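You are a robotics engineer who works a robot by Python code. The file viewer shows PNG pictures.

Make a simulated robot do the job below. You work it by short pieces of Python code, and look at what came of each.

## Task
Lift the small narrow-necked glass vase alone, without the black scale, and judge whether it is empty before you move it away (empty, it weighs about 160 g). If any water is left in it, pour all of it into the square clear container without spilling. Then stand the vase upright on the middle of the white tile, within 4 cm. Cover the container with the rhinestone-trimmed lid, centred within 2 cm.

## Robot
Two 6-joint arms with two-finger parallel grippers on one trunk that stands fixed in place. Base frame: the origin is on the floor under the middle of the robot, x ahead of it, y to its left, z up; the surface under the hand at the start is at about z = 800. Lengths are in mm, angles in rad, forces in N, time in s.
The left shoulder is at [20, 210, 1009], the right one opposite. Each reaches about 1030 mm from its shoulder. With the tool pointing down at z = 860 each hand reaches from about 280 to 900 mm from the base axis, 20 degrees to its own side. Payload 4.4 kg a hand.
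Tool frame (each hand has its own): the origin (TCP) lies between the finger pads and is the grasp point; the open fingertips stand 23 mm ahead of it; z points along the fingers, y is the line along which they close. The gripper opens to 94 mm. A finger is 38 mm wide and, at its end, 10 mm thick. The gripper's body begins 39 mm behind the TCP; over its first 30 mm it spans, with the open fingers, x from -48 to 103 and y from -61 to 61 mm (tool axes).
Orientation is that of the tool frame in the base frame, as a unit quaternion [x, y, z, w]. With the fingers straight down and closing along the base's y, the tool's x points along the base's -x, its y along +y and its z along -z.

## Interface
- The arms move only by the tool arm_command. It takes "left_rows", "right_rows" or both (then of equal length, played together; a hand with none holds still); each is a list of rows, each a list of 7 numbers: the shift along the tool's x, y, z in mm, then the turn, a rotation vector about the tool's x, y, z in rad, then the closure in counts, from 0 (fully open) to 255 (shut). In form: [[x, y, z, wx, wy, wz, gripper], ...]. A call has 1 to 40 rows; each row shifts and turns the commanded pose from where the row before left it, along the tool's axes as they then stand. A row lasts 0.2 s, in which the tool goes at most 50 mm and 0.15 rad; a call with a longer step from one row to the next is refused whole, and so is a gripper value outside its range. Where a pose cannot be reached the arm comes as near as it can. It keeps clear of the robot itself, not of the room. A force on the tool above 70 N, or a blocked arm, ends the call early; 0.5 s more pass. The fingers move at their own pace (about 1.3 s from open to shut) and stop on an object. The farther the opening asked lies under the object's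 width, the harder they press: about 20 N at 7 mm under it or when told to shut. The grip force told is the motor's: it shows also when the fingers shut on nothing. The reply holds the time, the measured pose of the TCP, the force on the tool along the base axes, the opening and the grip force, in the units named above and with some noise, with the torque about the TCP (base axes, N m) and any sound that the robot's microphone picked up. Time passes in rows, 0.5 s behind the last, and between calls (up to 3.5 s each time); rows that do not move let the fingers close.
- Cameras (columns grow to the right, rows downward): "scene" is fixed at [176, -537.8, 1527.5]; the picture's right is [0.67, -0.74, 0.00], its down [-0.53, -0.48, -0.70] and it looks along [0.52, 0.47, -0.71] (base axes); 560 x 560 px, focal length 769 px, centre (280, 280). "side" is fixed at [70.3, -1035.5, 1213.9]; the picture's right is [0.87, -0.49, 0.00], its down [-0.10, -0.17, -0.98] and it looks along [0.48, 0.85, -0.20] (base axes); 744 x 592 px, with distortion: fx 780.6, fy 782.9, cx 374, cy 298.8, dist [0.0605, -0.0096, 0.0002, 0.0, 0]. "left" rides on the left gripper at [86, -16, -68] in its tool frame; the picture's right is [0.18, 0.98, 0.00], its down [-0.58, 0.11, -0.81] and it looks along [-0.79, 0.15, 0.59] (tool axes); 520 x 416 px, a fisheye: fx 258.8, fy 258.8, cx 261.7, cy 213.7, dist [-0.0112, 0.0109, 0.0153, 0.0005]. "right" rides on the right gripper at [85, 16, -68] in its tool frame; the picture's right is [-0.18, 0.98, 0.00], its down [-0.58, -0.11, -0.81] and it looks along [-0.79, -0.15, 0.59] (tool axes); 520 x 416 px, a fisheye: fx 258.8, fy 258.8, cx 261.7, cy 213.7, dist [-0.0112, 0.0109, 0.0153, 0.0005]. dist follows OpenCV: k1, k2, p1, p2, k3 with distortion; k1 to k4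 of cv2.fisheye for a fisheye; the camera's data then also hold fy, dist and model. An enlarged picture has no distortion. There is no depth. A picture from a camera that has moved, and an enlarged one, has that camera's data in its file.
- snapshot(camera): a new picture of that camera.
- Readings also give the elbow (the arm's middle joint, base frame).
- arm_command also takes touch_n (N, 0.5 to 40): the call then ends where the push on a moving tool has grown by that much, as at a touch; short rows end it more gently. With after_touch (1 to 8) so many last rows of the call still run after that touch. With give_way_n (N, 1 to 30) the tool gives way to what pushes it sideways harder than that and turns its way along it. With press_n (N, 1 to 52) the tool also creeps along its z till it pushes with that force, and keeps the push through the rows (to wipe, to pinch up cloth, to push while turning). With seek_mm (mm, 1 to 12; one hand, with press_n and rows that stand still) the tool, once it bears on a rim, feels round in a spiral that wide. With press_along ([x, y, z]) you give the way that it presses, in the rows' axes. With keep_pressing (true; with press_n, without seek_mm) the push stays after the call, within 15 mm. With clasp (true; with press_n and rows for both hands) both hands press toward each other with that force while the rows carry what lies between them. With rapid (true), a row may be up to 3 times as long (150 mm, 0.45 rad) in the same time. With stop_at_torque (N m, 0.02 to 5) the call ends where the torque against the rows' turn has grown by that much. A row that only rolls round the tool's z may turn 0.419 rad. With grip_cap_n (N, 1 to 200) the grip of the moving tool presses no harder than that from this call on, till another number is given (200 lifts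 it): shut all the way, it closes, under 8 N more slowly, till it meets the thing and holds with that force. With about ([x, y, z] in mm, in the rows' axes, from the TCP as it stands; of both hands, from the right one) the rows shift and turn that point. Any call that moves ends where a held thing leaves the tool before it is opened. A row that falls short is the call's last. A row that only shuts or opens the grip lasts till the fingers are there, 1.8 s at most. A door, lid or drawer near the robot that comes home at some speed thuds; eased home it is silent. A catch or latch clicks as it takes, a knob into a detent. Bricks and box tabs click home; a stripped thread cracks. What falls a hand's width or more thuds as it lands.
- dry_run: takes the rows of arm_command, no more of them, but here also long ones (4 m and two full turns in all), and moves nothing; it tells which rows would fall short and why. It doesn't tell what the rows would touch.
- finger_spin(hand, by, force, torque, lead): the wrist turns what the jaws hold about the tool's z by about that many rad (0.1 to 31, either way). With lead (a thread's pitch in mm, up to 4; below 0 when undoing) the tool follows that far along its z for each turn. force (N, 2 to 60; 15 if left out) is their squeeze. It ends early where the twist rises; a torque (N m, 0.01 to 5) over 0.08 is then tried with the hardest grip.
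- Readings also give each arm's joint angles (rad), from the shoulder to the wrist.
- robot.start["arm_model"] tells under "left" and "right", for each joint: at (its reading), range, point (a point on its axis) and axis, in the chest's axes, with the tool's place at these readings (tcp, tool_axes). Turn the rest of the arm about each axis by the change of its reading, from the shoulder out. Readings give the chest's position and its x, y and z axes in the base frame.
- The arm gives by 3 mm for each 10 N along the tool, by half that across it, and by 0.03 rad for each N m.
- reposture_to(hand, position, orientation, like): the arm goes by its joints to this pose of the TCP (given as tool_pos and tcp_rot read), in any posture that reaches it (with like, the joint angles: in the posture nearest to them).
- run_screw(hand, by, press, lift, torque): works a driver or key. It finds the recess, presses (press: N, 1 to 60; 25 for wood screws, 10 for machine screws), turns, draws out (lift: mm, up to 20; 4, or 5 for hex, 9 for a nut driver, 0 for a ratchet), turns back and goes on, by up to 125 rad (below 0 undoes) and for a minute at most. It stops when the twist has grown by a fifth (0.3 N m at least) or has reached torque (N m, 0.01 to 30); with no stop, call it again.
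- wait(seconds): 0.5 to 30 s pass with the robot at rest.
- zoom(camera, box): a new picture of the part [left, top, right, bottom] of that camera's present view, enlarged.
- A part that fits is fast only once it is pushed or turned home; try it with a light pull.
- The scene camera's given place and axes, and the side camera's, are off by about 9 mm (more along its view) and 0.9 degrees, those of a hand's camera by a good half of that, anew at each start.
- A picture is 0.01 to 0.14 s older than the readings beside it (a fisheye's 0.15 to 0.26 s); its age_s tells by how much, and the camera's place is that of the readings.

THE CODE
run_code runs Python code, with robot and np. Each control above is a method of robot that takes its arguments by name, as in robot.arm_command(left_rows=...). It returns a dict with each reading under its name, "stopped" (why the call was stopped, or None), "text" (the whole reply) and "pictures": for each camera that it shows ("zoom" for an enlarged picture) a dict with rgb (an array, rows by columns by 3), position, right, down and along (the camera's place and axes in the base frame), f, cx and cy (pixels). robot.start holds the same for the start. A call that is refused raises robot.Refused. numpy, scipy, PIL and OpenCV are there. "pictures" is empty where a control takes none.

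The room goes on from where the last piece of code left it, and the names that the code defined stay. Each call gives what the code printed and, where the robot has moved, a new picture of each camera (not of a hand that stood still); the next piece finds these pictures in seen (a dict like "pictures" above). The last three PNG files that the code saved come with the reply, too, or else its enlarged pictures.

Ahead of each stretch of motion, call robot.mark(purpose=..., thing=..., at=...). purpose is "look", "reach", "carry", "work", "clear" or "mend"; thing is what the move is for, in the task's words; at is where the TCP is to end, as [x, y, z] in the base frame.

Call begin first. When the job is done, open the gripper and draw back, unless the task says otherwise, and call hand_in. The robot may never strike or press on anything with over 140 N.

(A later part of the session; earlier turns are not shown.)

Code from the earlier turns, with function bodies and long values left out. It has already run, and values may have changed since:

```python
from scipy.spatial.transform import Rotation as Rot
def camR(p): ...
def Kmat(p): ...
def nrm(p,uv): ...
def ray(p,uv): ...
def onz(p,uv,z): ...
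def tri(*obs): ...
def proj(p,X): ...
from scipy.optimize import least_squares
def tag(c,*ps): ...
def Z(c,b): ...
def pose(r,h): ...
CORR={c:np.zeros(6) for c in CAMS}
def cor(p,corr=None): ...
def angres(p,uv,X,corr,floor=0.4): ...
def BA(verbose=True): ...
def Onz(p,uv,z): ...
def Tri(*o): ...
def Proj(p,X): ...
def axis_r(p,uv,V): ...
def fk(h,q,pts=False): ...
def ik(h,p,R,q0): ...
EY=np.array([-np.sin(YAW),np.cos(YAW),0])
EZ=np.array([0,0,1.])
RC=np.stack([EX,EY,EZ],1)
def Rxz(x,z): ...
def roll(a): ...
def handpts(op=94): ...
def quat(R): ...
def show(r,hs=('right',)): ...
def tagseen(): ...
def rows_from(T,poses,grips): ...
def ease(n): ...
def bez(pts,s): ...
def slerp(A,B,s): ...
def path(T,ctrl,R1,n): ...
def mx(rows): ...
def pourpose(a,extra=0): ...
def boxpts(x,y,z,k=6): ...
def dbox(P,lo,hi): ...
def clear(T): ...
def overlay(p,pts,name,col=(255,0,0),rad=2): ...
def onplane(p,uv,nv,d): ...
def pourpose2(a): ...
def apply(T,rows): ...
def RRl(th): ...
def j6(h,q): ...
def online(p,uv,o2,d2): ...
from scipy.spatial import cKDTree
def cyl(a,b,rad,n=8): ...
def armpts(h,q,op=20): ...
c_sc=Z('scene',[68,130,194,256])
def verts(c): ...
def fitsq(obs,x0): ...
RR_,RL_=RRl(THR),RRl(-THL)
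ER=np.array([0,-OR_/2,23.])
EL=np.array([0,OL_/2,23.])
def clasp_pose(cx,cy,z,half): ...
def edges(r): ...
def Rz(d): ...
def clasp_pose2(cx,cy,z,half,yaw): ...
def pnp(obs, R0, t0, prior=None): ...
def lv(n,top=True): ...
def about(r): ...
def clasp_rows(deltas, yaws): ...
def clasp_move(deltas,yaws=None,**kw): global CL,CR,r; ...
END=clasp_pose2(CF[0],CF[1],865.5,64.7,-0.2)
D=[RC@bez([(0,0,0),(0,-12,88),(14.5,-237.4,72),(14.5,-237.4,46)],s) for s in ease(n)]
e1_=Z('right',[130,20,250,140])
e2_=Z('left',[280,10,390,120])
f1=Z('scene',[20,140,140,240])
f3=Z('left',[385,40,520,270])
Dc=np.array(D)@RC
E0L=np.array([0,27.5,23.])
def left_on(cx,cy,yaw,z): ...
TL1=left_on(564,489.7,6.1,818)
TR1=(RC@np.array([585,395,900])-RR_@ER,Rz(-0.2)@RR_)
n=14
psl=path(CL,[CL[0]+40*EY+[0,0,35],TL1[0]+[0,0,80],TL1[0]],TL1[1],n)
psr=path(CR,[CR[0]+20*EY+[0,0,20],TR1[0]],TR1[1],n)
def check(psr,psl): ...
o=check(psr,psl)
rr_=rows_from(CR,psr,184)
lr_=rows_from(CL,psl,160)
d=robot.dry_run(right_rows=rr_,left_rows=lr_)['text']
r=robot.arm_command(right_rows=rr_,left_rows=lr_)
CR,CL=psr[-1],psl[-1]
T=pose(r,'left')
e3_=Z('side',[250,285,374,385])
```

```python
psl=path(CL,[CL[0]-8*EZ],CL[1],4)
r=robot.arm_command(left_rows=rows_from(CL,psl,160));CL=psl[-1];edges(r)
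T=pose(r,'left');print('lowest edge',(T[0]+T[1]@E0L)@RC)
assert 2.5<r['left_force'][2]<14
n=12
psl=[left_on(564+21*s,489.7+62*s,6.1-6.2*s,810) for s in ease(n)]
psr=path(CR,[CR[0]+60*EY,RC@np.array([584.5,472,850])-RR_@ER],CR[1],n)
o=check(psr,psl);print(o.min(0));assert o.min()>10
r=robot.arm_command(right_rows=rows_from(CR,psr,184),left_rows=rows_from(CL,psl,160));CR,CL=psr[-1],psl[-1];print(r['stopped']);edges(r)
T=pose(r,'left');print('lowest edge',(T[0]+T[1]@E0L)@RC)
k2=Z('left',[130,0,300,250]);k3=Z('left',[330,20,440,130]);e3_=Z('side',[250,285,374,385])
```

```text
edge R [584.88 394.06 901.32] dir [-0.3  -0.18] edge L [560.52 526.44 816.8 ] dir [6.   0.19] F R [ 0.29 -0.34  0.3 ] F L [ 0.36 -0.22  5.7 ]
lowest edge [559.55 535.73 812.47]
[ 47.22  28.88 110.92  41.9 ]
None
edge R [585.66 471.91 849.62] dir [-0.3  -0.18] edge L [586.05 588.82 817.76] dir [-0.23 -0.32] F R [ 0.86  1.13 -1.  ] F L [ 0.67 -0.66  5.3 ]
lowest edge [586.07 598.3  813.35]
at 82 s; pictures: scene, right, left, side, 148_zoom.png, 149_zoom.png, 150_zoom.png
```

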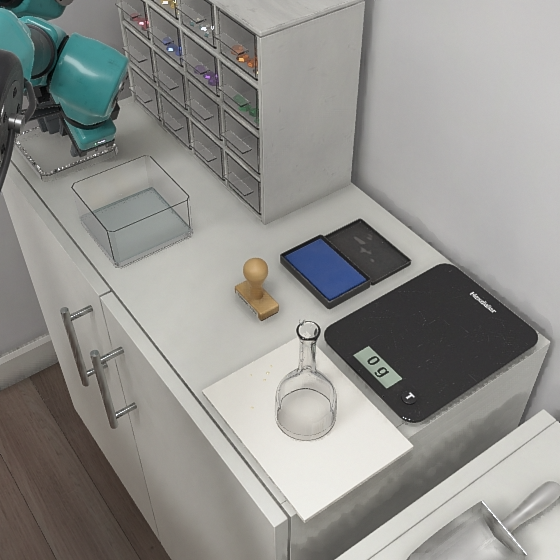

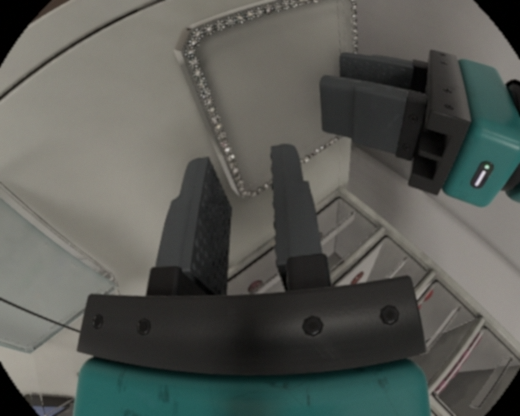

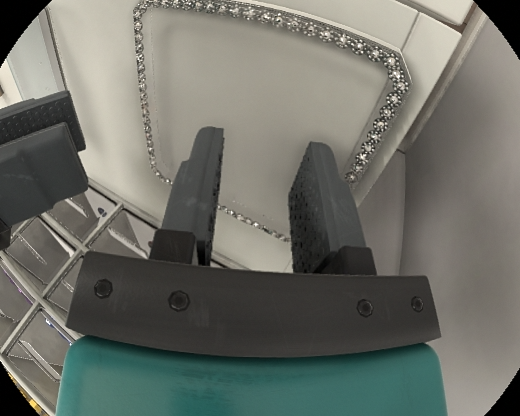

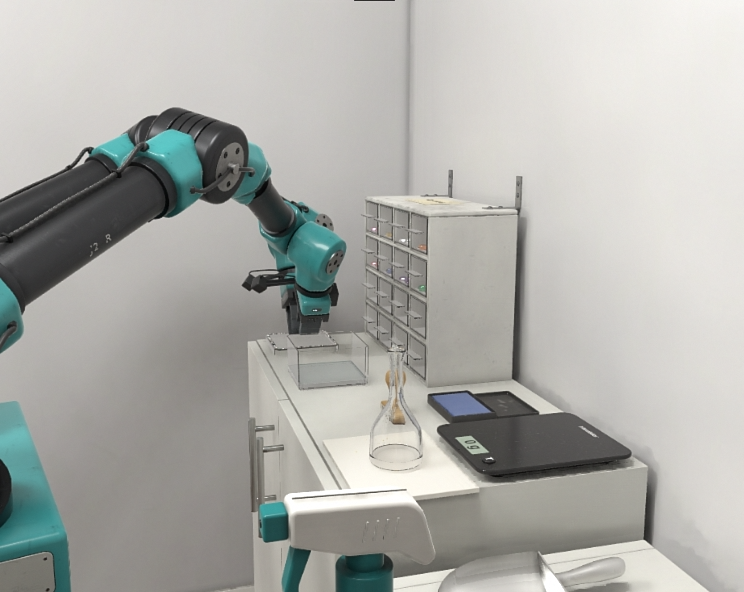

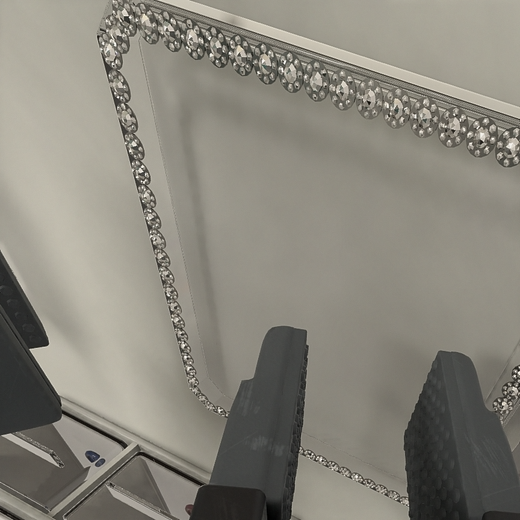

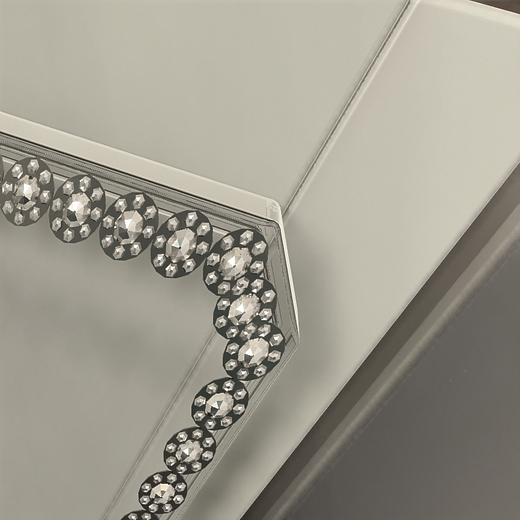

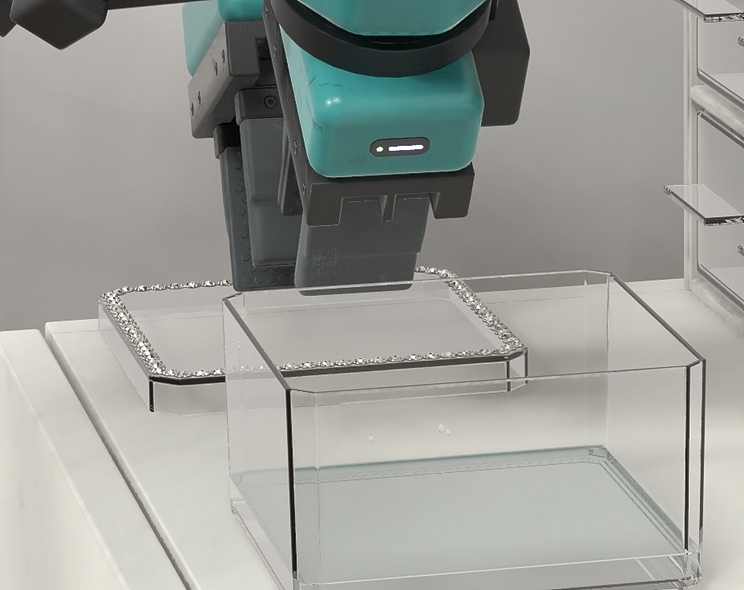

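```python
f1=Z('scene',[10,95,125,210])
ob=[(k3,(267,219),lv('nla')),(k3,(295,344),lv('nlb')),(k2,(97,37),lv('nrb')),(k2,(189,391),lv('frb')),(k2,(207,409),lv('fra'))]
q=cor(k3);Rl,tl,res=pnp(ob,RC.T@camR(q),RC.T@(q['position']-RC@[585,552,800.3]));RW=camR(q)@Rl.T
print(res,'lid world',(q['position']-RW@tl)@RC,Rot.from_matrix(RC.T@RW).as_rotvec(degrees=True))
print(np.array([Onz(e3_,uv,812.5)@RC for uv in[(98,297),(148,376),(527,347),(507,356)]]))
```

```text
[0.49 0.61 0.22 0.91 1.42] lid world [584.88 550.76 804.43] [ 2.98 -0.54  1.11]
[[519.09 606.74 812.5 ]
 [519.47 493.91 812.5 ]
 [650.07 496.05 812.5 ]
 [640.75 486.22 812.5 ]]
at 82 s; pictures: 152_zoom.png
```

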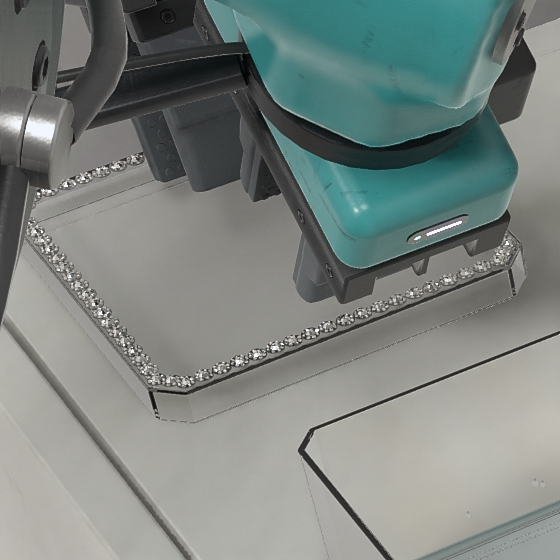

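```python
pp=np.array([Onz(f1,uv,812.8)@RC for uv in[(149,389),(188,392),(509,265),(521,243)]]);pb=np.array([Onz(f1,uv,800.3)@RC for uv in[(157,418),(194,421),(516,294),(526,273)]]);print(pp,pb)
yw=np.degrees(np.mean([np.arctan2(a[2,1]-a[1,1],a[2,0]-a[1,0]) for a in(pp,pb)]));print(yw)
LY=float((yw+0.5)/2);assert abs(yw-.5)<1
TRa,_=clasp_pose2(584.0,551,807.3,64.7+1.2,LY);_,TLa=clasp_pose2(584.2,550.8,807.0,64.7+1.0,LY)
n=10
psr=path(CR,[TRa[0]-10*EY+10*EZ,TRa[0]-9*EY,TRa[0]],TRa[1],n)
psl=path(CL,[CL[0]+20*EZ-2*EY,CL[0]+22*EZ+25*EY,TLa[0]+18*EY+18*EZ,TLa[0]+9*EY-1*EZ,TLa[0]],TLa[1],n)
for a,b in zip(psr,psl): print((a[0]+a[1]@ER)@RC,(b[0]+b[1]@EL)@RC)
o=check(psr,psl);print(o.min(0));assert o.min()>10
robot.mark(purpose='mend',thing='rhinestone-trimmed lid',at=TRa[0].tolist())
r=robot.arm_command(right_rows=rows_from(CR,psr,184),left_rows=rows_from(CL,psl,160));CR,CL=psr[-1],psl[-1];print(r['stopped']);edges(r)
e1_=Z('right',[130,40,330,240]);e2_=Z('left',[190,40,390,240]);e3_=Z('side',[250,285,374,385])
```

```text
[[519.27 494.25 812.8 ]
 [528.56 485.76 812.8 ]
 [640.16 487.44 812.8 ]
 [648.81 496.01 812.8 ]] [[519.56 495.7  800.3 ]
 [528.42 487.52 800.3 ]
 [641.02 488.45 800.3 ]
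 [648.92 496.87 800.3 ]]
0.6663941492715258
[584.52 472.26 847.31] [585.06 588.58 816.89]
[584.56 472.91 840.52] [585.04 590.35 822.73]
[584.6  473.82 831.86] [584.95 596.61 827.93]
[584.64 474.94 823.35] [584.69 606.83 829.37]
[584.66 476.34 816.39] [584.3  617.1  826.08]
[584.67 478.13 811.57] [583.9 623.2 819.5]
[584.68 480.29 808.83] [583.65 623.77 812.69]
[584.67 482.54 807.64] [583.55 620.87 808.34]
[584.67 484.37 807.32] [583.53 617.75 807.01]
[584.67 485.1  807.3 ] [583.53 616.5  807.  ]
[ 50.98  16.88 173.57  41.52]
None
edge R [583.74 485.89 807.22] dir [ 0.68 -0.24] edge L [583.88 617.49 808.17] dir [ 0.24 -0.3 ] F R [ 0.36 -0.22  0.6 ] F L [0.93 0.84 0.9 ]
at 84 s; pictures: scene, right, left, side, 154_zoom.png, 155_zoom.png, 156_zoom.png
```

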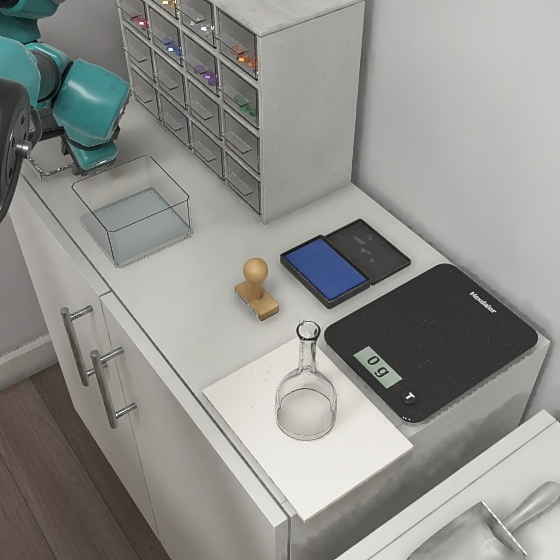

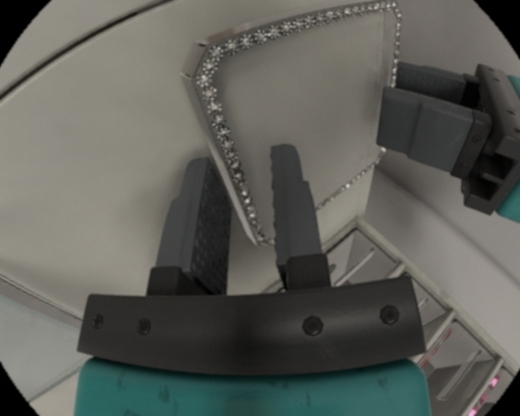

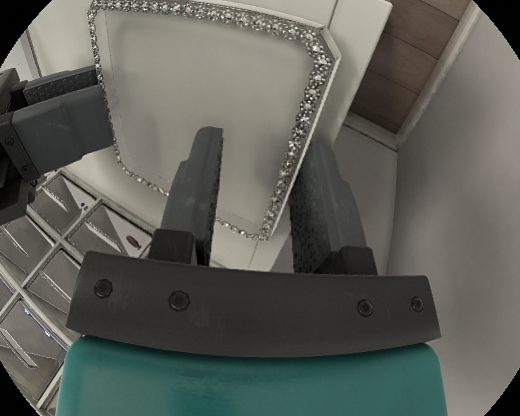

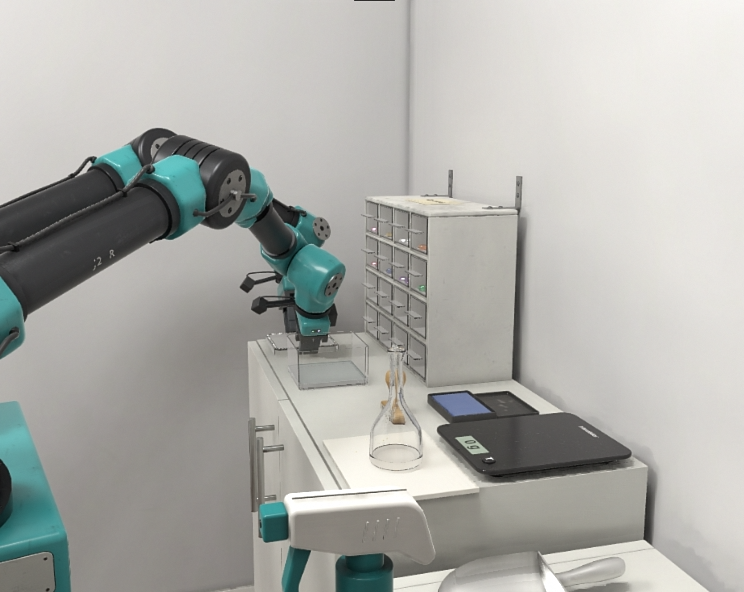

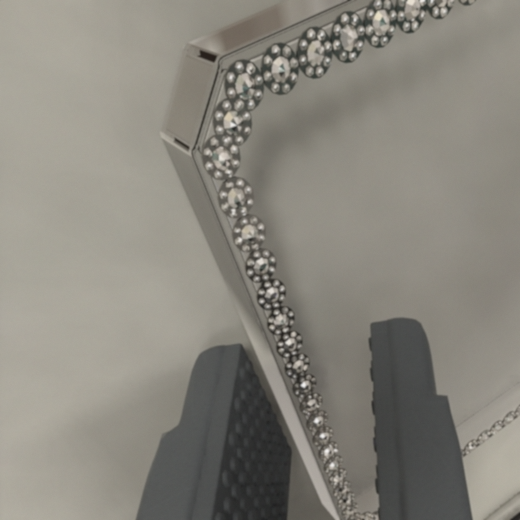

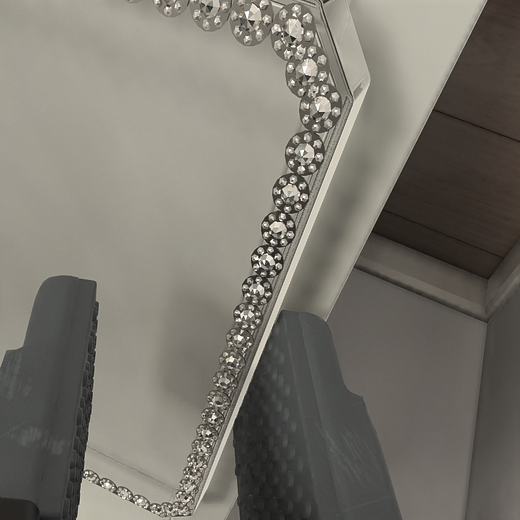

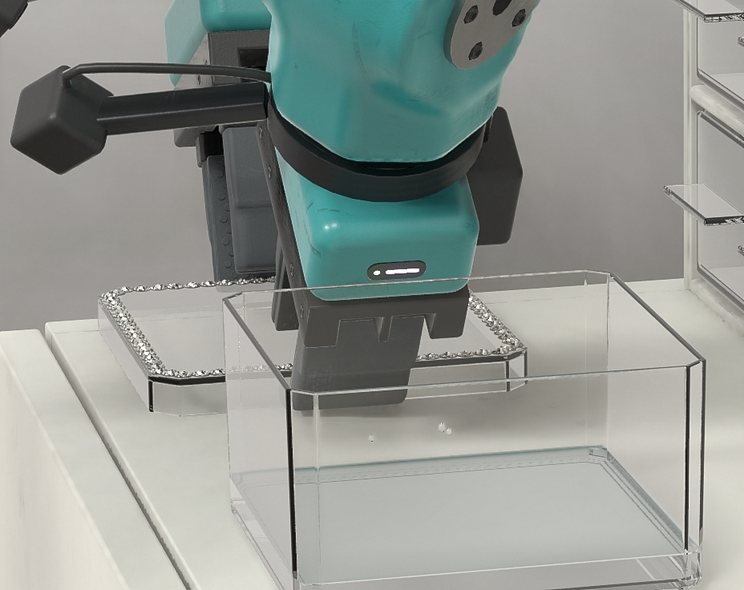

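```python
UY=Rz(LY)@EY
def both(dR,dL,still=0,**kw):
    global r,CR,CL
    psr=[(CR[0]+d,CR[1]) for d in dR];psl=[(CL[0]+d,CL[1]) for d in dL]
    psr+=[psr[-1]]*still;psl+=[psl[-1]]*still
    r=robot.arm_command(right_rows=rows_from(CR,psr,184),left_rows=rows_from(CL,psl,160),**kw);CR,CL=psr[-1],psl[-1]
    print('t',r['t'],r['stopped'],'op',r['right_opening'],r['left_opening']);return edges(r)
both([UY*v for v in(.3,1.3,2.8,4)],[-UY*v-1.0*EZ for v in(.2,1.3,2.8,4)])
```

```text
t 85.1 None op 26.2 36.4
edge R [584.43 486.75 807.44] dir [ 0.68 -0.22] edge L [583.33 615.72 808.32] dir [ 0.25 -0.34] F R [ 1.29 -6.37  0.3 ] F L [-1.11  7.34 -0.7 ]
at 85 s; pictures: scene, side
```

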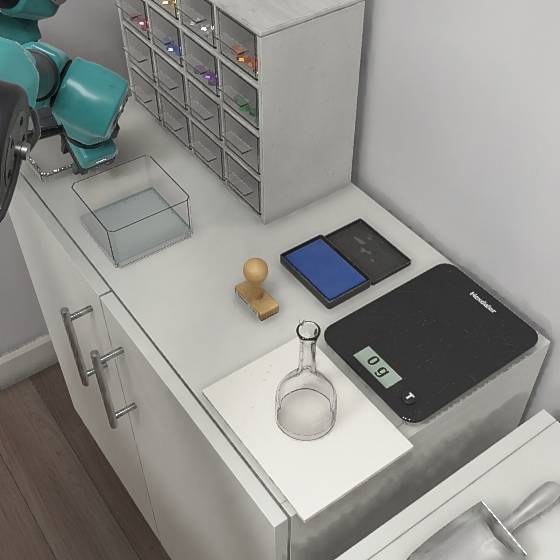

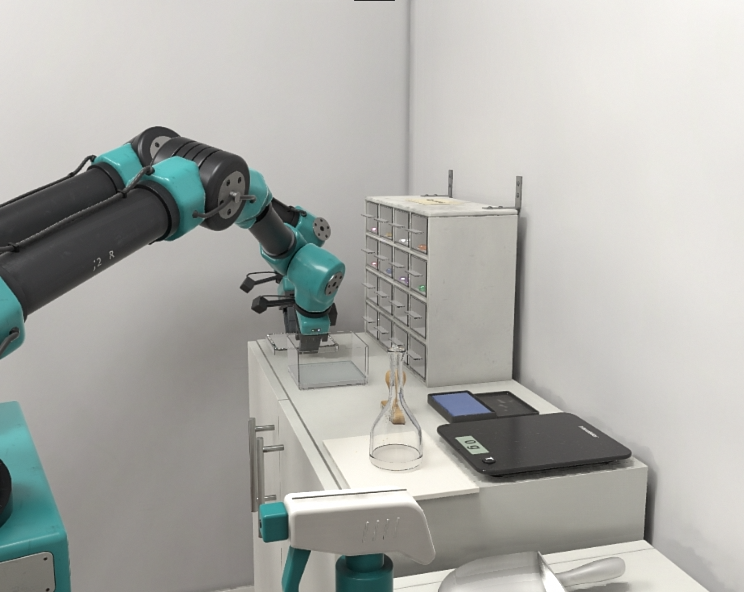

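```python
both([UY*v for v in(1.2,2.4,3.4)],[-UY*v for v in(1.2,2.4,3.4)])
e1a=Z('right',[130,40,330,240]);e2a=Z('left',[190,40,390,240])
fy=(np.array(r['left_force'])-r['right_force'])@EY/2;assert 11<fy<24
robot.mark(purpose='carry',thing='rhinestone-trimmed lid',at=END[0][0].tolist())
D=[EZ*30*s-EY*10*s*s for s in ease(8)]
both(D,D)
e1_=Z('right',[130,40,330,240]);e2_=Z('left',[190,40,390,240]);e3_=Z('side',[250,285,374,385])
```

```text
t 86.4 None op 27.8 38.7
edge R [583.88 486.74 807.46] dir [ 0.53 -0.06] edge L [583.23 616.32 808.43] dir [ 0.65 -0.15] F R [ -1.28 -13.76   3.1 ] F L [ 0.51 14.4  -0.8 ]
t 88.5 None op 29.0 38.5
edge R [584.83 476.32 834.63] dir [ 0.39 -0.02] edge L [583.76 606.28 837.43] dir [ 0.63 -0.23] F R [  1.08 -13.31   0.  ] F L [-0.64 13.2   0.2 ]
at 88 s; pictures: scene, right, left, side, 164_zoom.png, 165_zoom.png, 166_zoom.png
```

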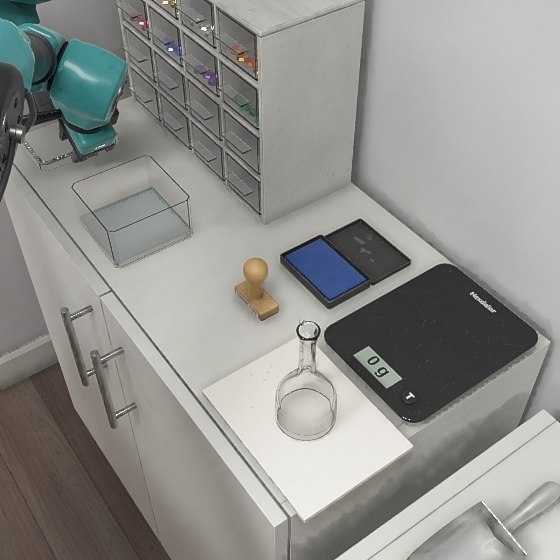

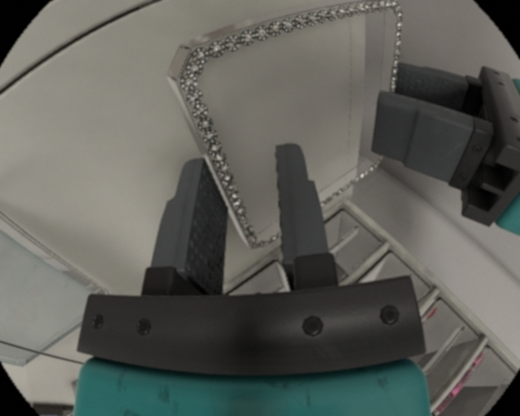

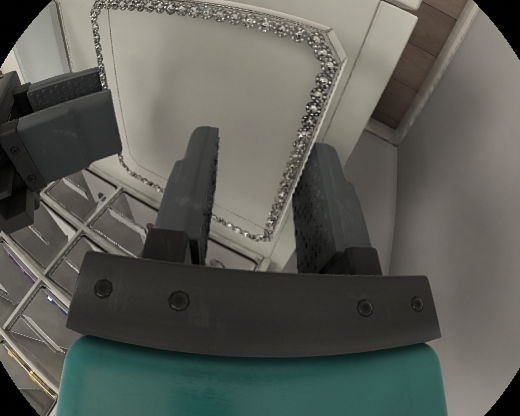

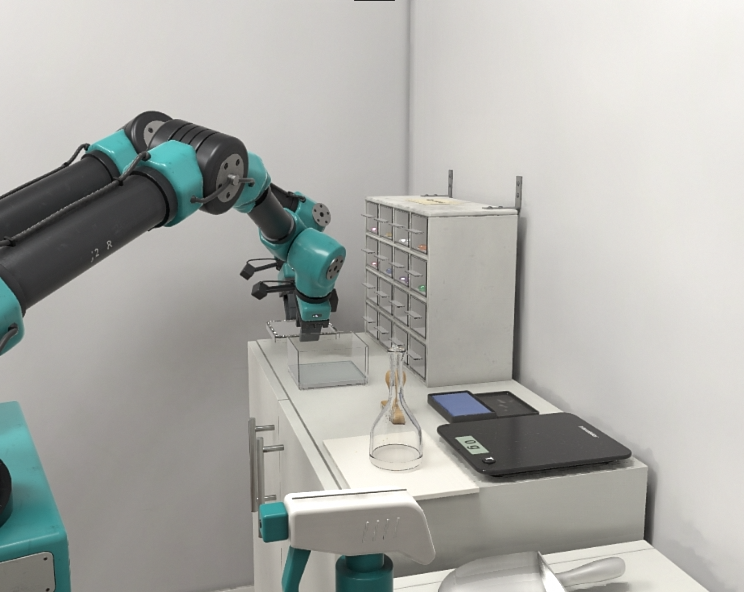

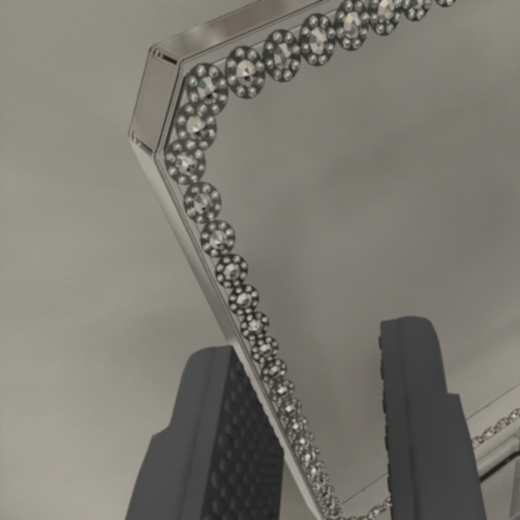

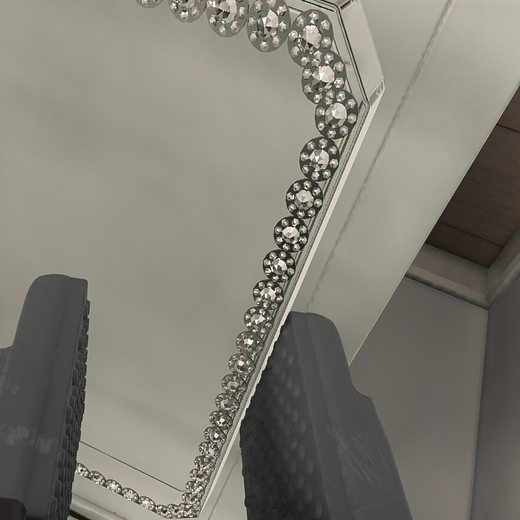

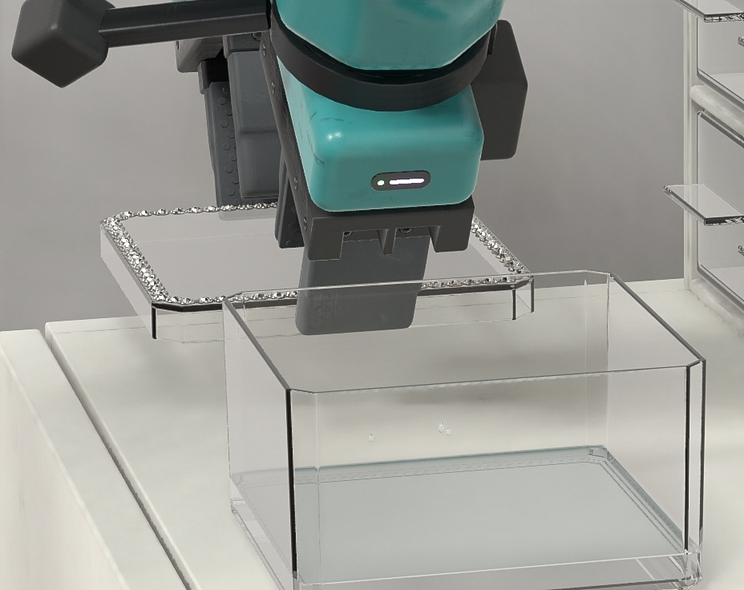

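```python
def trap(n,ramp=3):
    w=np.minimum(1,np.minimum(np.arange(1,n+1),np.arange(n,0,-1))/(ramp+1));return np.cumsum(w)/w.sum()
ref_r,ref_l=e1_,e2_
ss=trap(19)
D=[RC@bez([(0,0,0),(0,-12,50),(0,-65,54)],s) for s in ss];k=np.minimum(1,ss*5)
both([d+(1.8*EZ+1.2*EY)*a for d,a in zip(D,k)],[d-1.2*EY*a for d,a in zip(D,k)])
e1_=Z('right',[130,40,330,240]);e2_=Z('left',[190,40,390,240]);e3_=Z('side',[260,270,394,378])
```

```text
t 92.8 None op 29.5 39.2
edge R [585.45 410.63 891.08] dir [0.5  0.06] edge L [583.67 540.78 891.74] dir [ 0.43 -0.11] F R [  1.07 -17.62   0.  ] F L [-0.55 16.31  0.  ]
at 93 s; pictures: scene, right, left, side, 169_zoom.png, 170_zoom.png, 171_zoom.png
```

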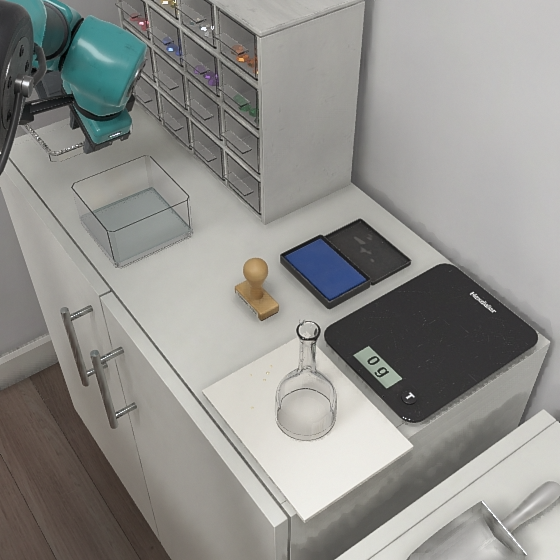

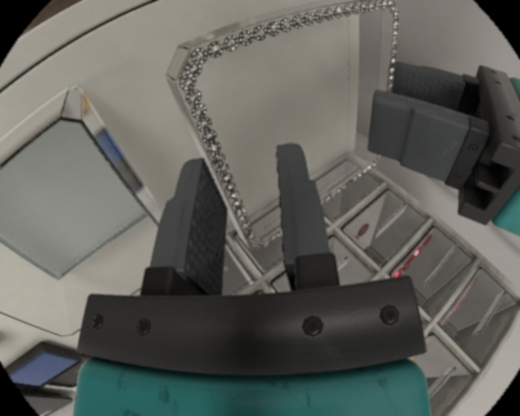

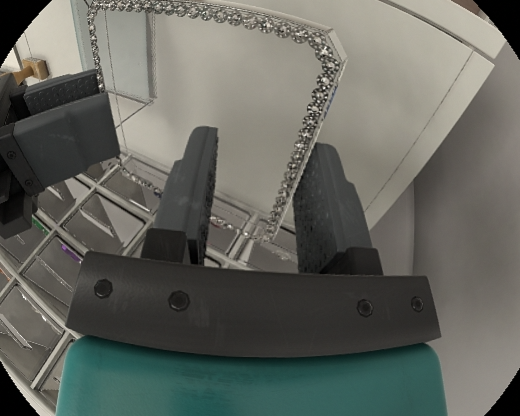

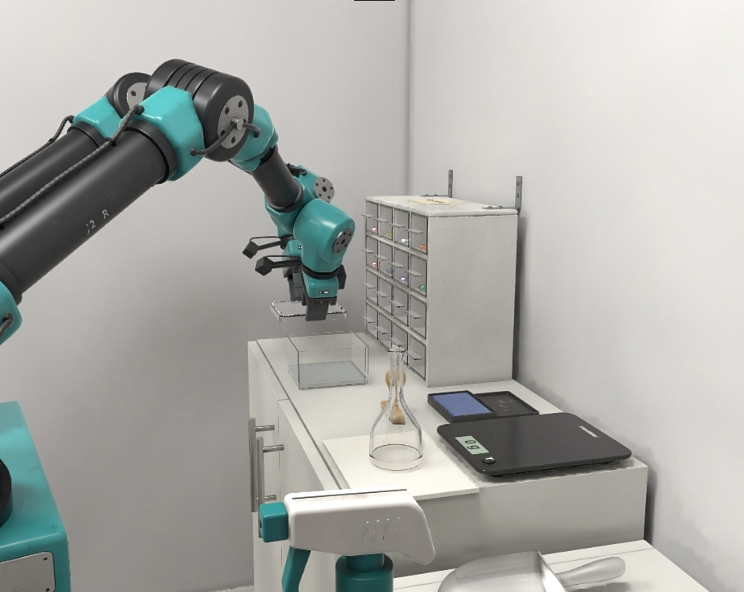

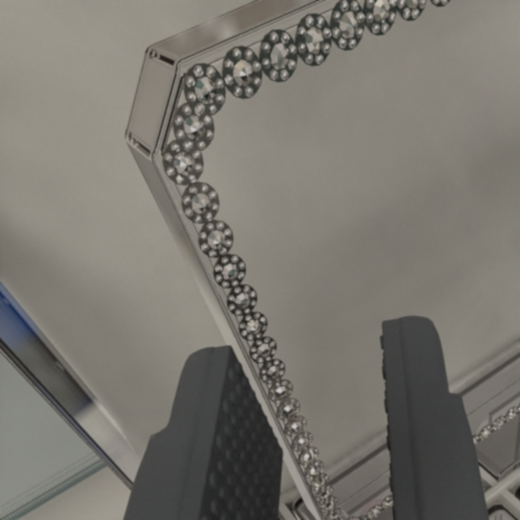

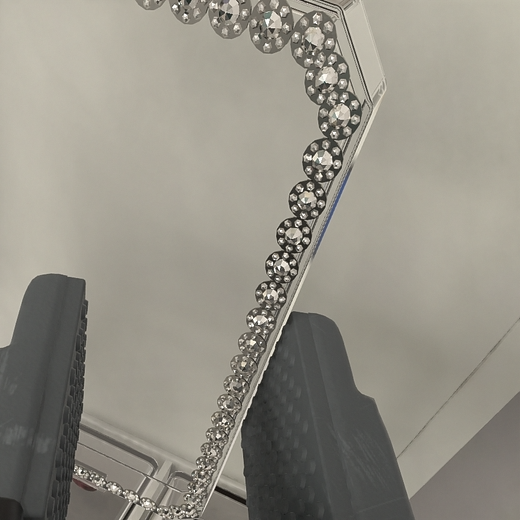

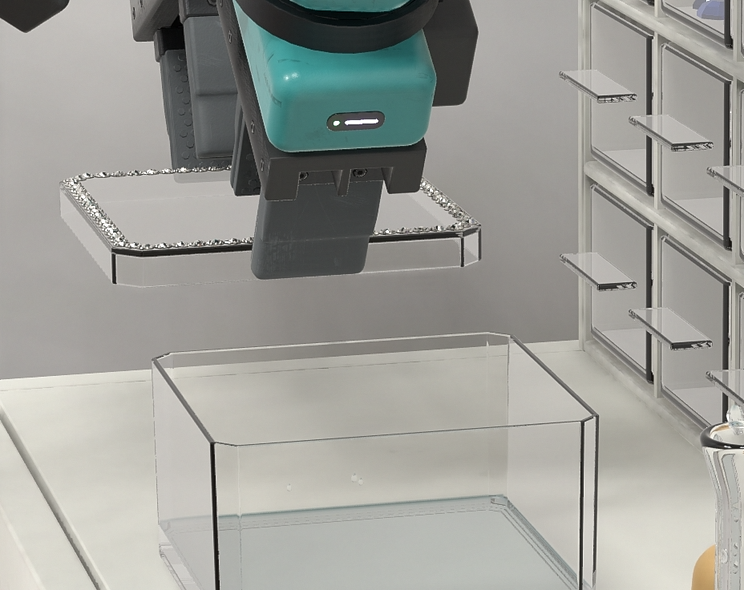

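```python
pp=np.array([Onz(c_sc,uv,869.4)@RC for uv in[(205,453),(533,316),(26,235),(337,112.5),(173,451),(14,256)]]);print(pp)
cy_=np.degrees(np.arctan2(pp[1,1]-pp[0,1],pp[1,0]-pp[0,0]));print('container yaw',cy_)
def rigid(D,Y,still=0,**kw):
    global r,CR,CL
    M,_=about(r)
    psr=[(M+d+Rz(y)@(CR[0]-M),Rz(y)@CR[1]) for d,y in zip(D,Y)];psl=[(M+d+Rz(y)@(CL[0]-M),Rz(y)@CL[1]) for d,y in zip(D,Y)]
    psr+=[psr[-1]]*still;psl+=[psl[-1]]*still
    r=robot.arm_command(right_rows=rows_from(CR,psr,184),left_rows=rows_from(CL,psl,160),**kw);CR,CL=psr[-1],psl[-1]
    print('t',r['t'],r['stopped'],'op',r['right_opening'],r['left_opening']);return edges(r)
ss=trap(31)
D=[RC@np.array([0.2*s,-163.3*s,-8*s**4]) for s in ss]
rigid(D,-0.7*ss)
e1_=Z('right',[140,15,250,125]);e2_=Z('left',[280,0,390,110]);e3_=Z('side',[275,305,385,393])
```

```text
[[530.33 251.1  869.4 ]
 [639.38 249.16 869.4 ]
 [530.9  374.69 869.4 ]
 [639.87 374.58 869.4 ]
 [523.15 257.29 869.4 ]
 [523.48 367.28 869.4 ]]
container yaw -1.018374830117699
t 99.3 None op 29.2 39.3
edge R [585.59 247.53 884.67] dir [-0.16 -0.18] edge L [584.65 376.09 882.56] dir [ 0.02 -0.33] F R [  0.53 -16.21  -0.1 ] F L [-0.05 15.5   1.1 ]
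at 99 s; pictures: scene, right, left, side, 174_zoom.png, 175_zoom.png, 176_zoom.png
```

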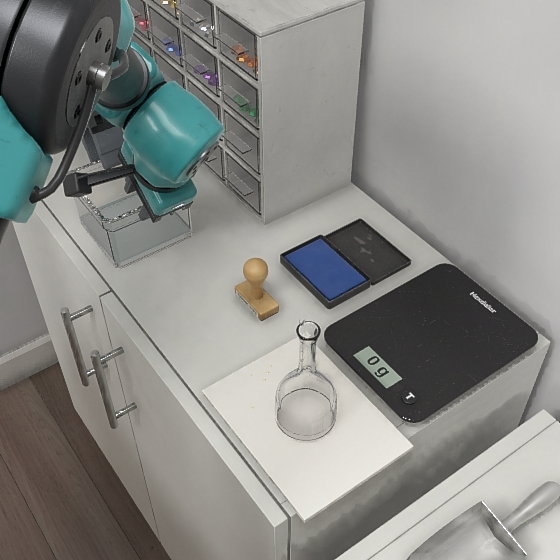

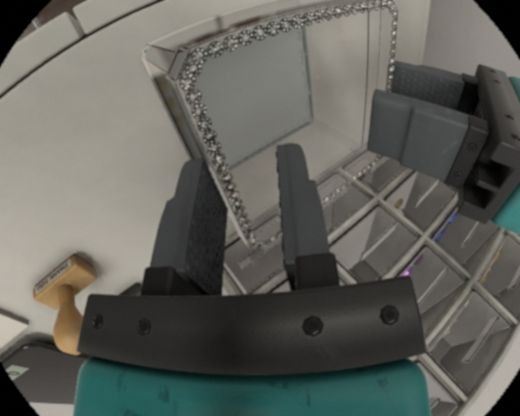

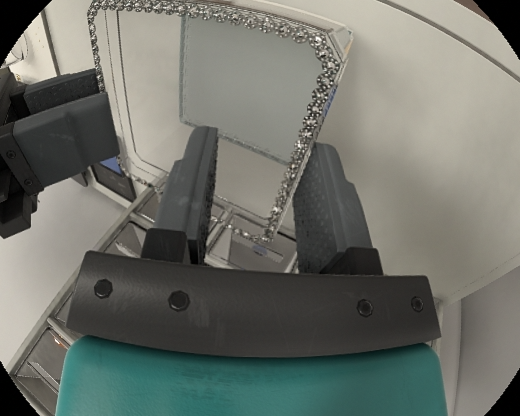

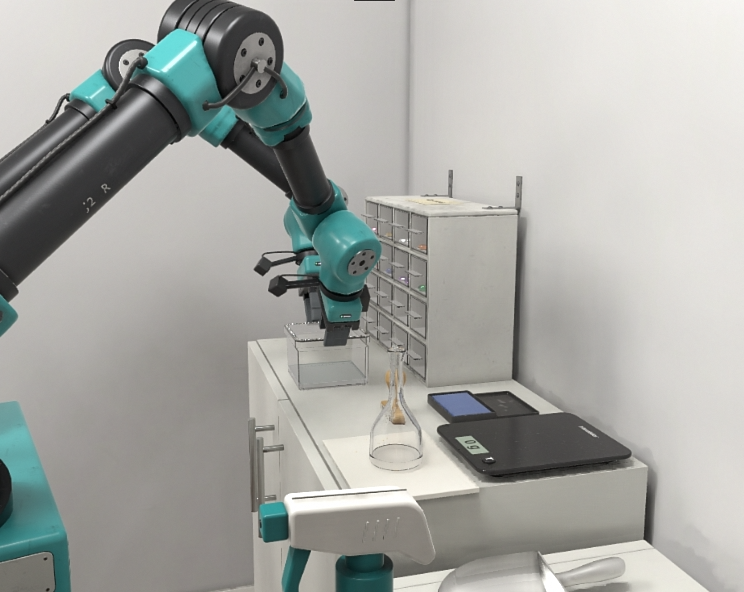

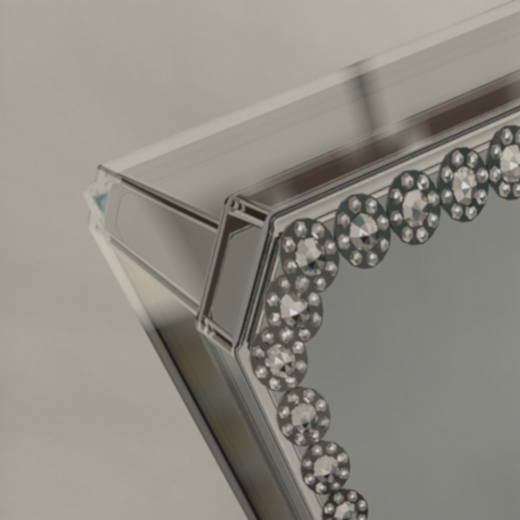

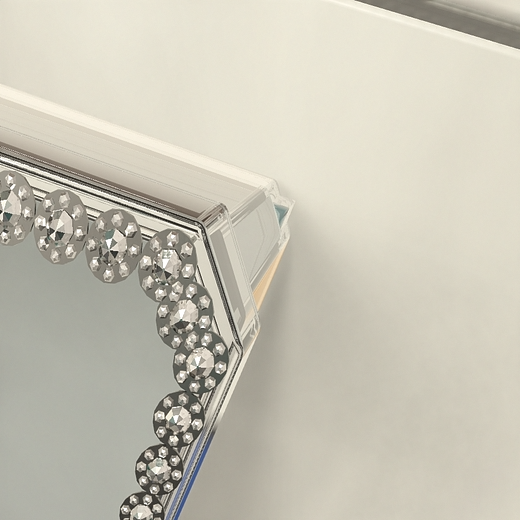

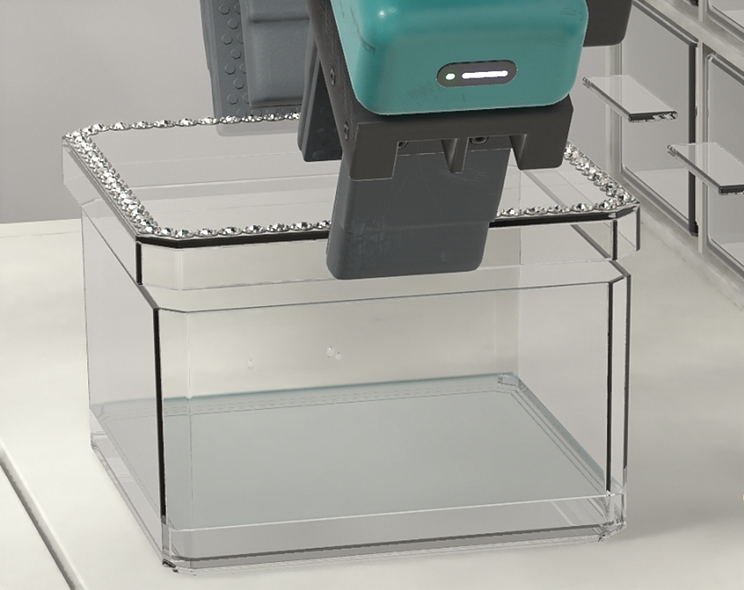

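```python
s1=Z('scene',[66,180,146,260]);s2=Z('scene',[135,160,215,240]);s3=Z('left',[75,0,205,200])
```

```text
at 99 s; pictures: 178_zoom.png, 179_zoom.png, 180_zoom.png
```

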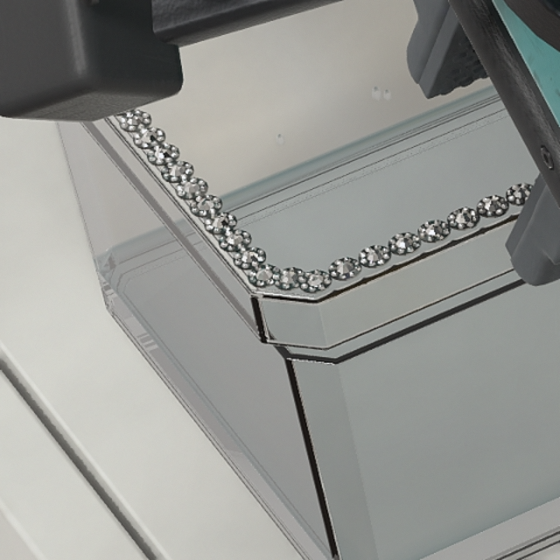

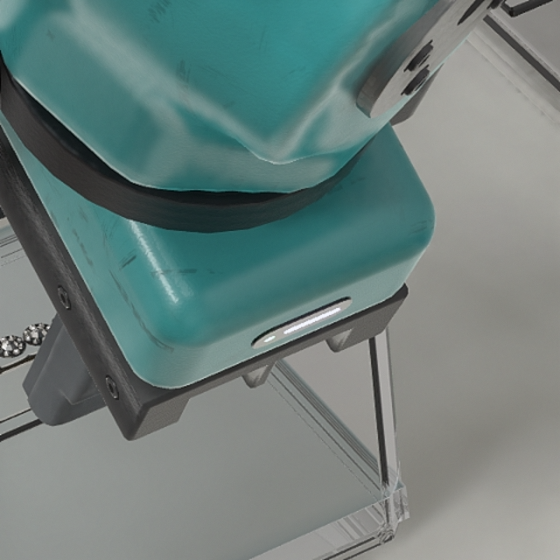

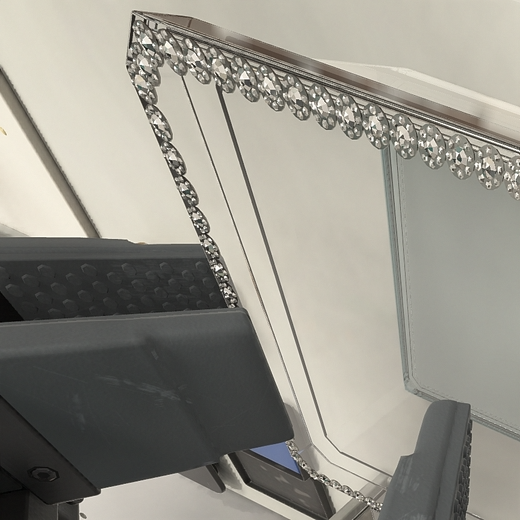

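```python
for n_,a,b in[('c nra',(284,360),(152.5,308)),('c nrb',(336,364),(188,312)),('lb nra',(262,342),(136,284)),('lb nrb',(328,349),(183,288.5)),('lt nra',(250,294),(134.5,237)),('lt nrb',(319,300),(181,241))]:
    X,e=Tri((s1,a),(e3_,b));print(n_,X@RC,e)
def fit6(ob,x0,pri=None):
    def f(x):
        R=Rot.from_rotvec(np.radians(x[3:])).as_matrix()
        return np.concatenate([angres(p,uv,RC@(x[:3]+R@X),CORR,0.2) for p,uv,X in ob]+([x[3:5]/pri] if pri else []))
    s=least_squares(f,np.array(x0,float));print(s.x,np.linalg.norm(s.fun[:3*len(ob)].reshape(-1,3),axis=1));return s.x
def cv_(n):
    h,k=61.6,7.0;return np.r_[{'nra':(-h,-h+k),'nrb':(-h+k,-h),'frb':(h-k,-h),'fra':(h,-h+k),'flb':(h,h-k),'fla':(h-k,h),'nlb':(-h+k,h),'nla':(-h,h-k)}[n],0]
xc=fit6([(s1,(284,360),cv_('nra')),(s1,(336,364),cv_('nrb')),(e3_,(152.5,308),cv_('nra')),(e3_,(188,312),cv_('nrb')),(e3_,(81,207),cv_('nla')),(e3_,(631,275),cv_('fra'))],[585,312,869,0,0,0])
xl=fit6([(s1,(262,342),lv('nra',0)),(s1,(328,349),lv('nrb',0)),(e3_,(136,284),lv('nra',0)),(e3_,(183,288.5),lv('nrb',0)),(e3_,(63.5,183),lv('nla',0)),(e3_,(640,249),lv('fra',0)),
 (s1,(250,294),lv('nra')),(s1,(319,300),lv('nrb')),(e3_,(134.5,237),lv('nra')),(e3_,(181,241),lv('nrb')),(e3_,(62,139),lv('nla')),(e3_,(641,203),lv('fra'))],[585,312,876,0,0,0])
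print('lid - container',xl-xc)
print(np.array([Onz(s3,uv,876.3)@RC for uv in[(181,77),(312,440),(332,464)]]),np.array([Onz(s3,uv,869.4)@RC for uv in[(218,90),(326,437),(338,452)]]))
```

```text
c nra [523.   257.49 869.55] [0.23 0.23]
c nrb [530.51 250.87 869.63] [0.45 0.45]
lb nra [519.15 256.84 876.27] [0.07 0.07]
lb nrb [528.7  247.87 876.55] [0.56 0.56]
lt nra [518.87 256.43 888.45] [0. 0.]
lt nrb [528.5  247.16 888.95] [0.34 0.34]
[585.3  311.76 869.17  -0.29   0.14  -0.44] [1.73 0.92 0.14 1.92 0.4  1.52]
[584.22 312.19 875.75  -0.39   0.14  -0.08] [1.89 0.86 1.57 3.2  0.44 1.51 2.66 1.21 2.17 2.17 0.79 2.25]
lid - container [-1.08  0.43  6.57 -0.1   0.    0.36]
[[529.57 243.48 876.3 ]
 [640.98 244.82 876.3 ]
 [651.7  252.89 876.3 ]] [[531.17 246.09 869.4 ]
 [643.26 245.95 869.4 ]
 [650.07 250.99 869.4 ]]
at 99 s; pictures: none, as the robot has not moved
```

```python
ss=trap(8,2);k=np.minimum(1,ss*2.2)
D=[RC@np.array([1.25*a,-0.2*a,-10*s]) for s,a in zip(ss,k)]
rigid(D,-0.5*k,still=2)
e3_=Z('side',[275,305,385,393]);s1=Z('scene',[66,180,146,260]);e2_=Z('left',[280,0,390,110])
```

```text
t 101.4 None op 29.1 39.0
edge R [584.2  248.16 873.8 ] dir [-0.63 -0.18] edge L [585.93 377.53 873.27] dir [-0.57 -0.37] F R [  0.68 -16.11  -0.41] F L [-0.62 15.28 -0.16]
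at 101 s; pictures: scene, right, left, side, 182_zoom.png, 183_zoom.png, 184_zoom.png
```

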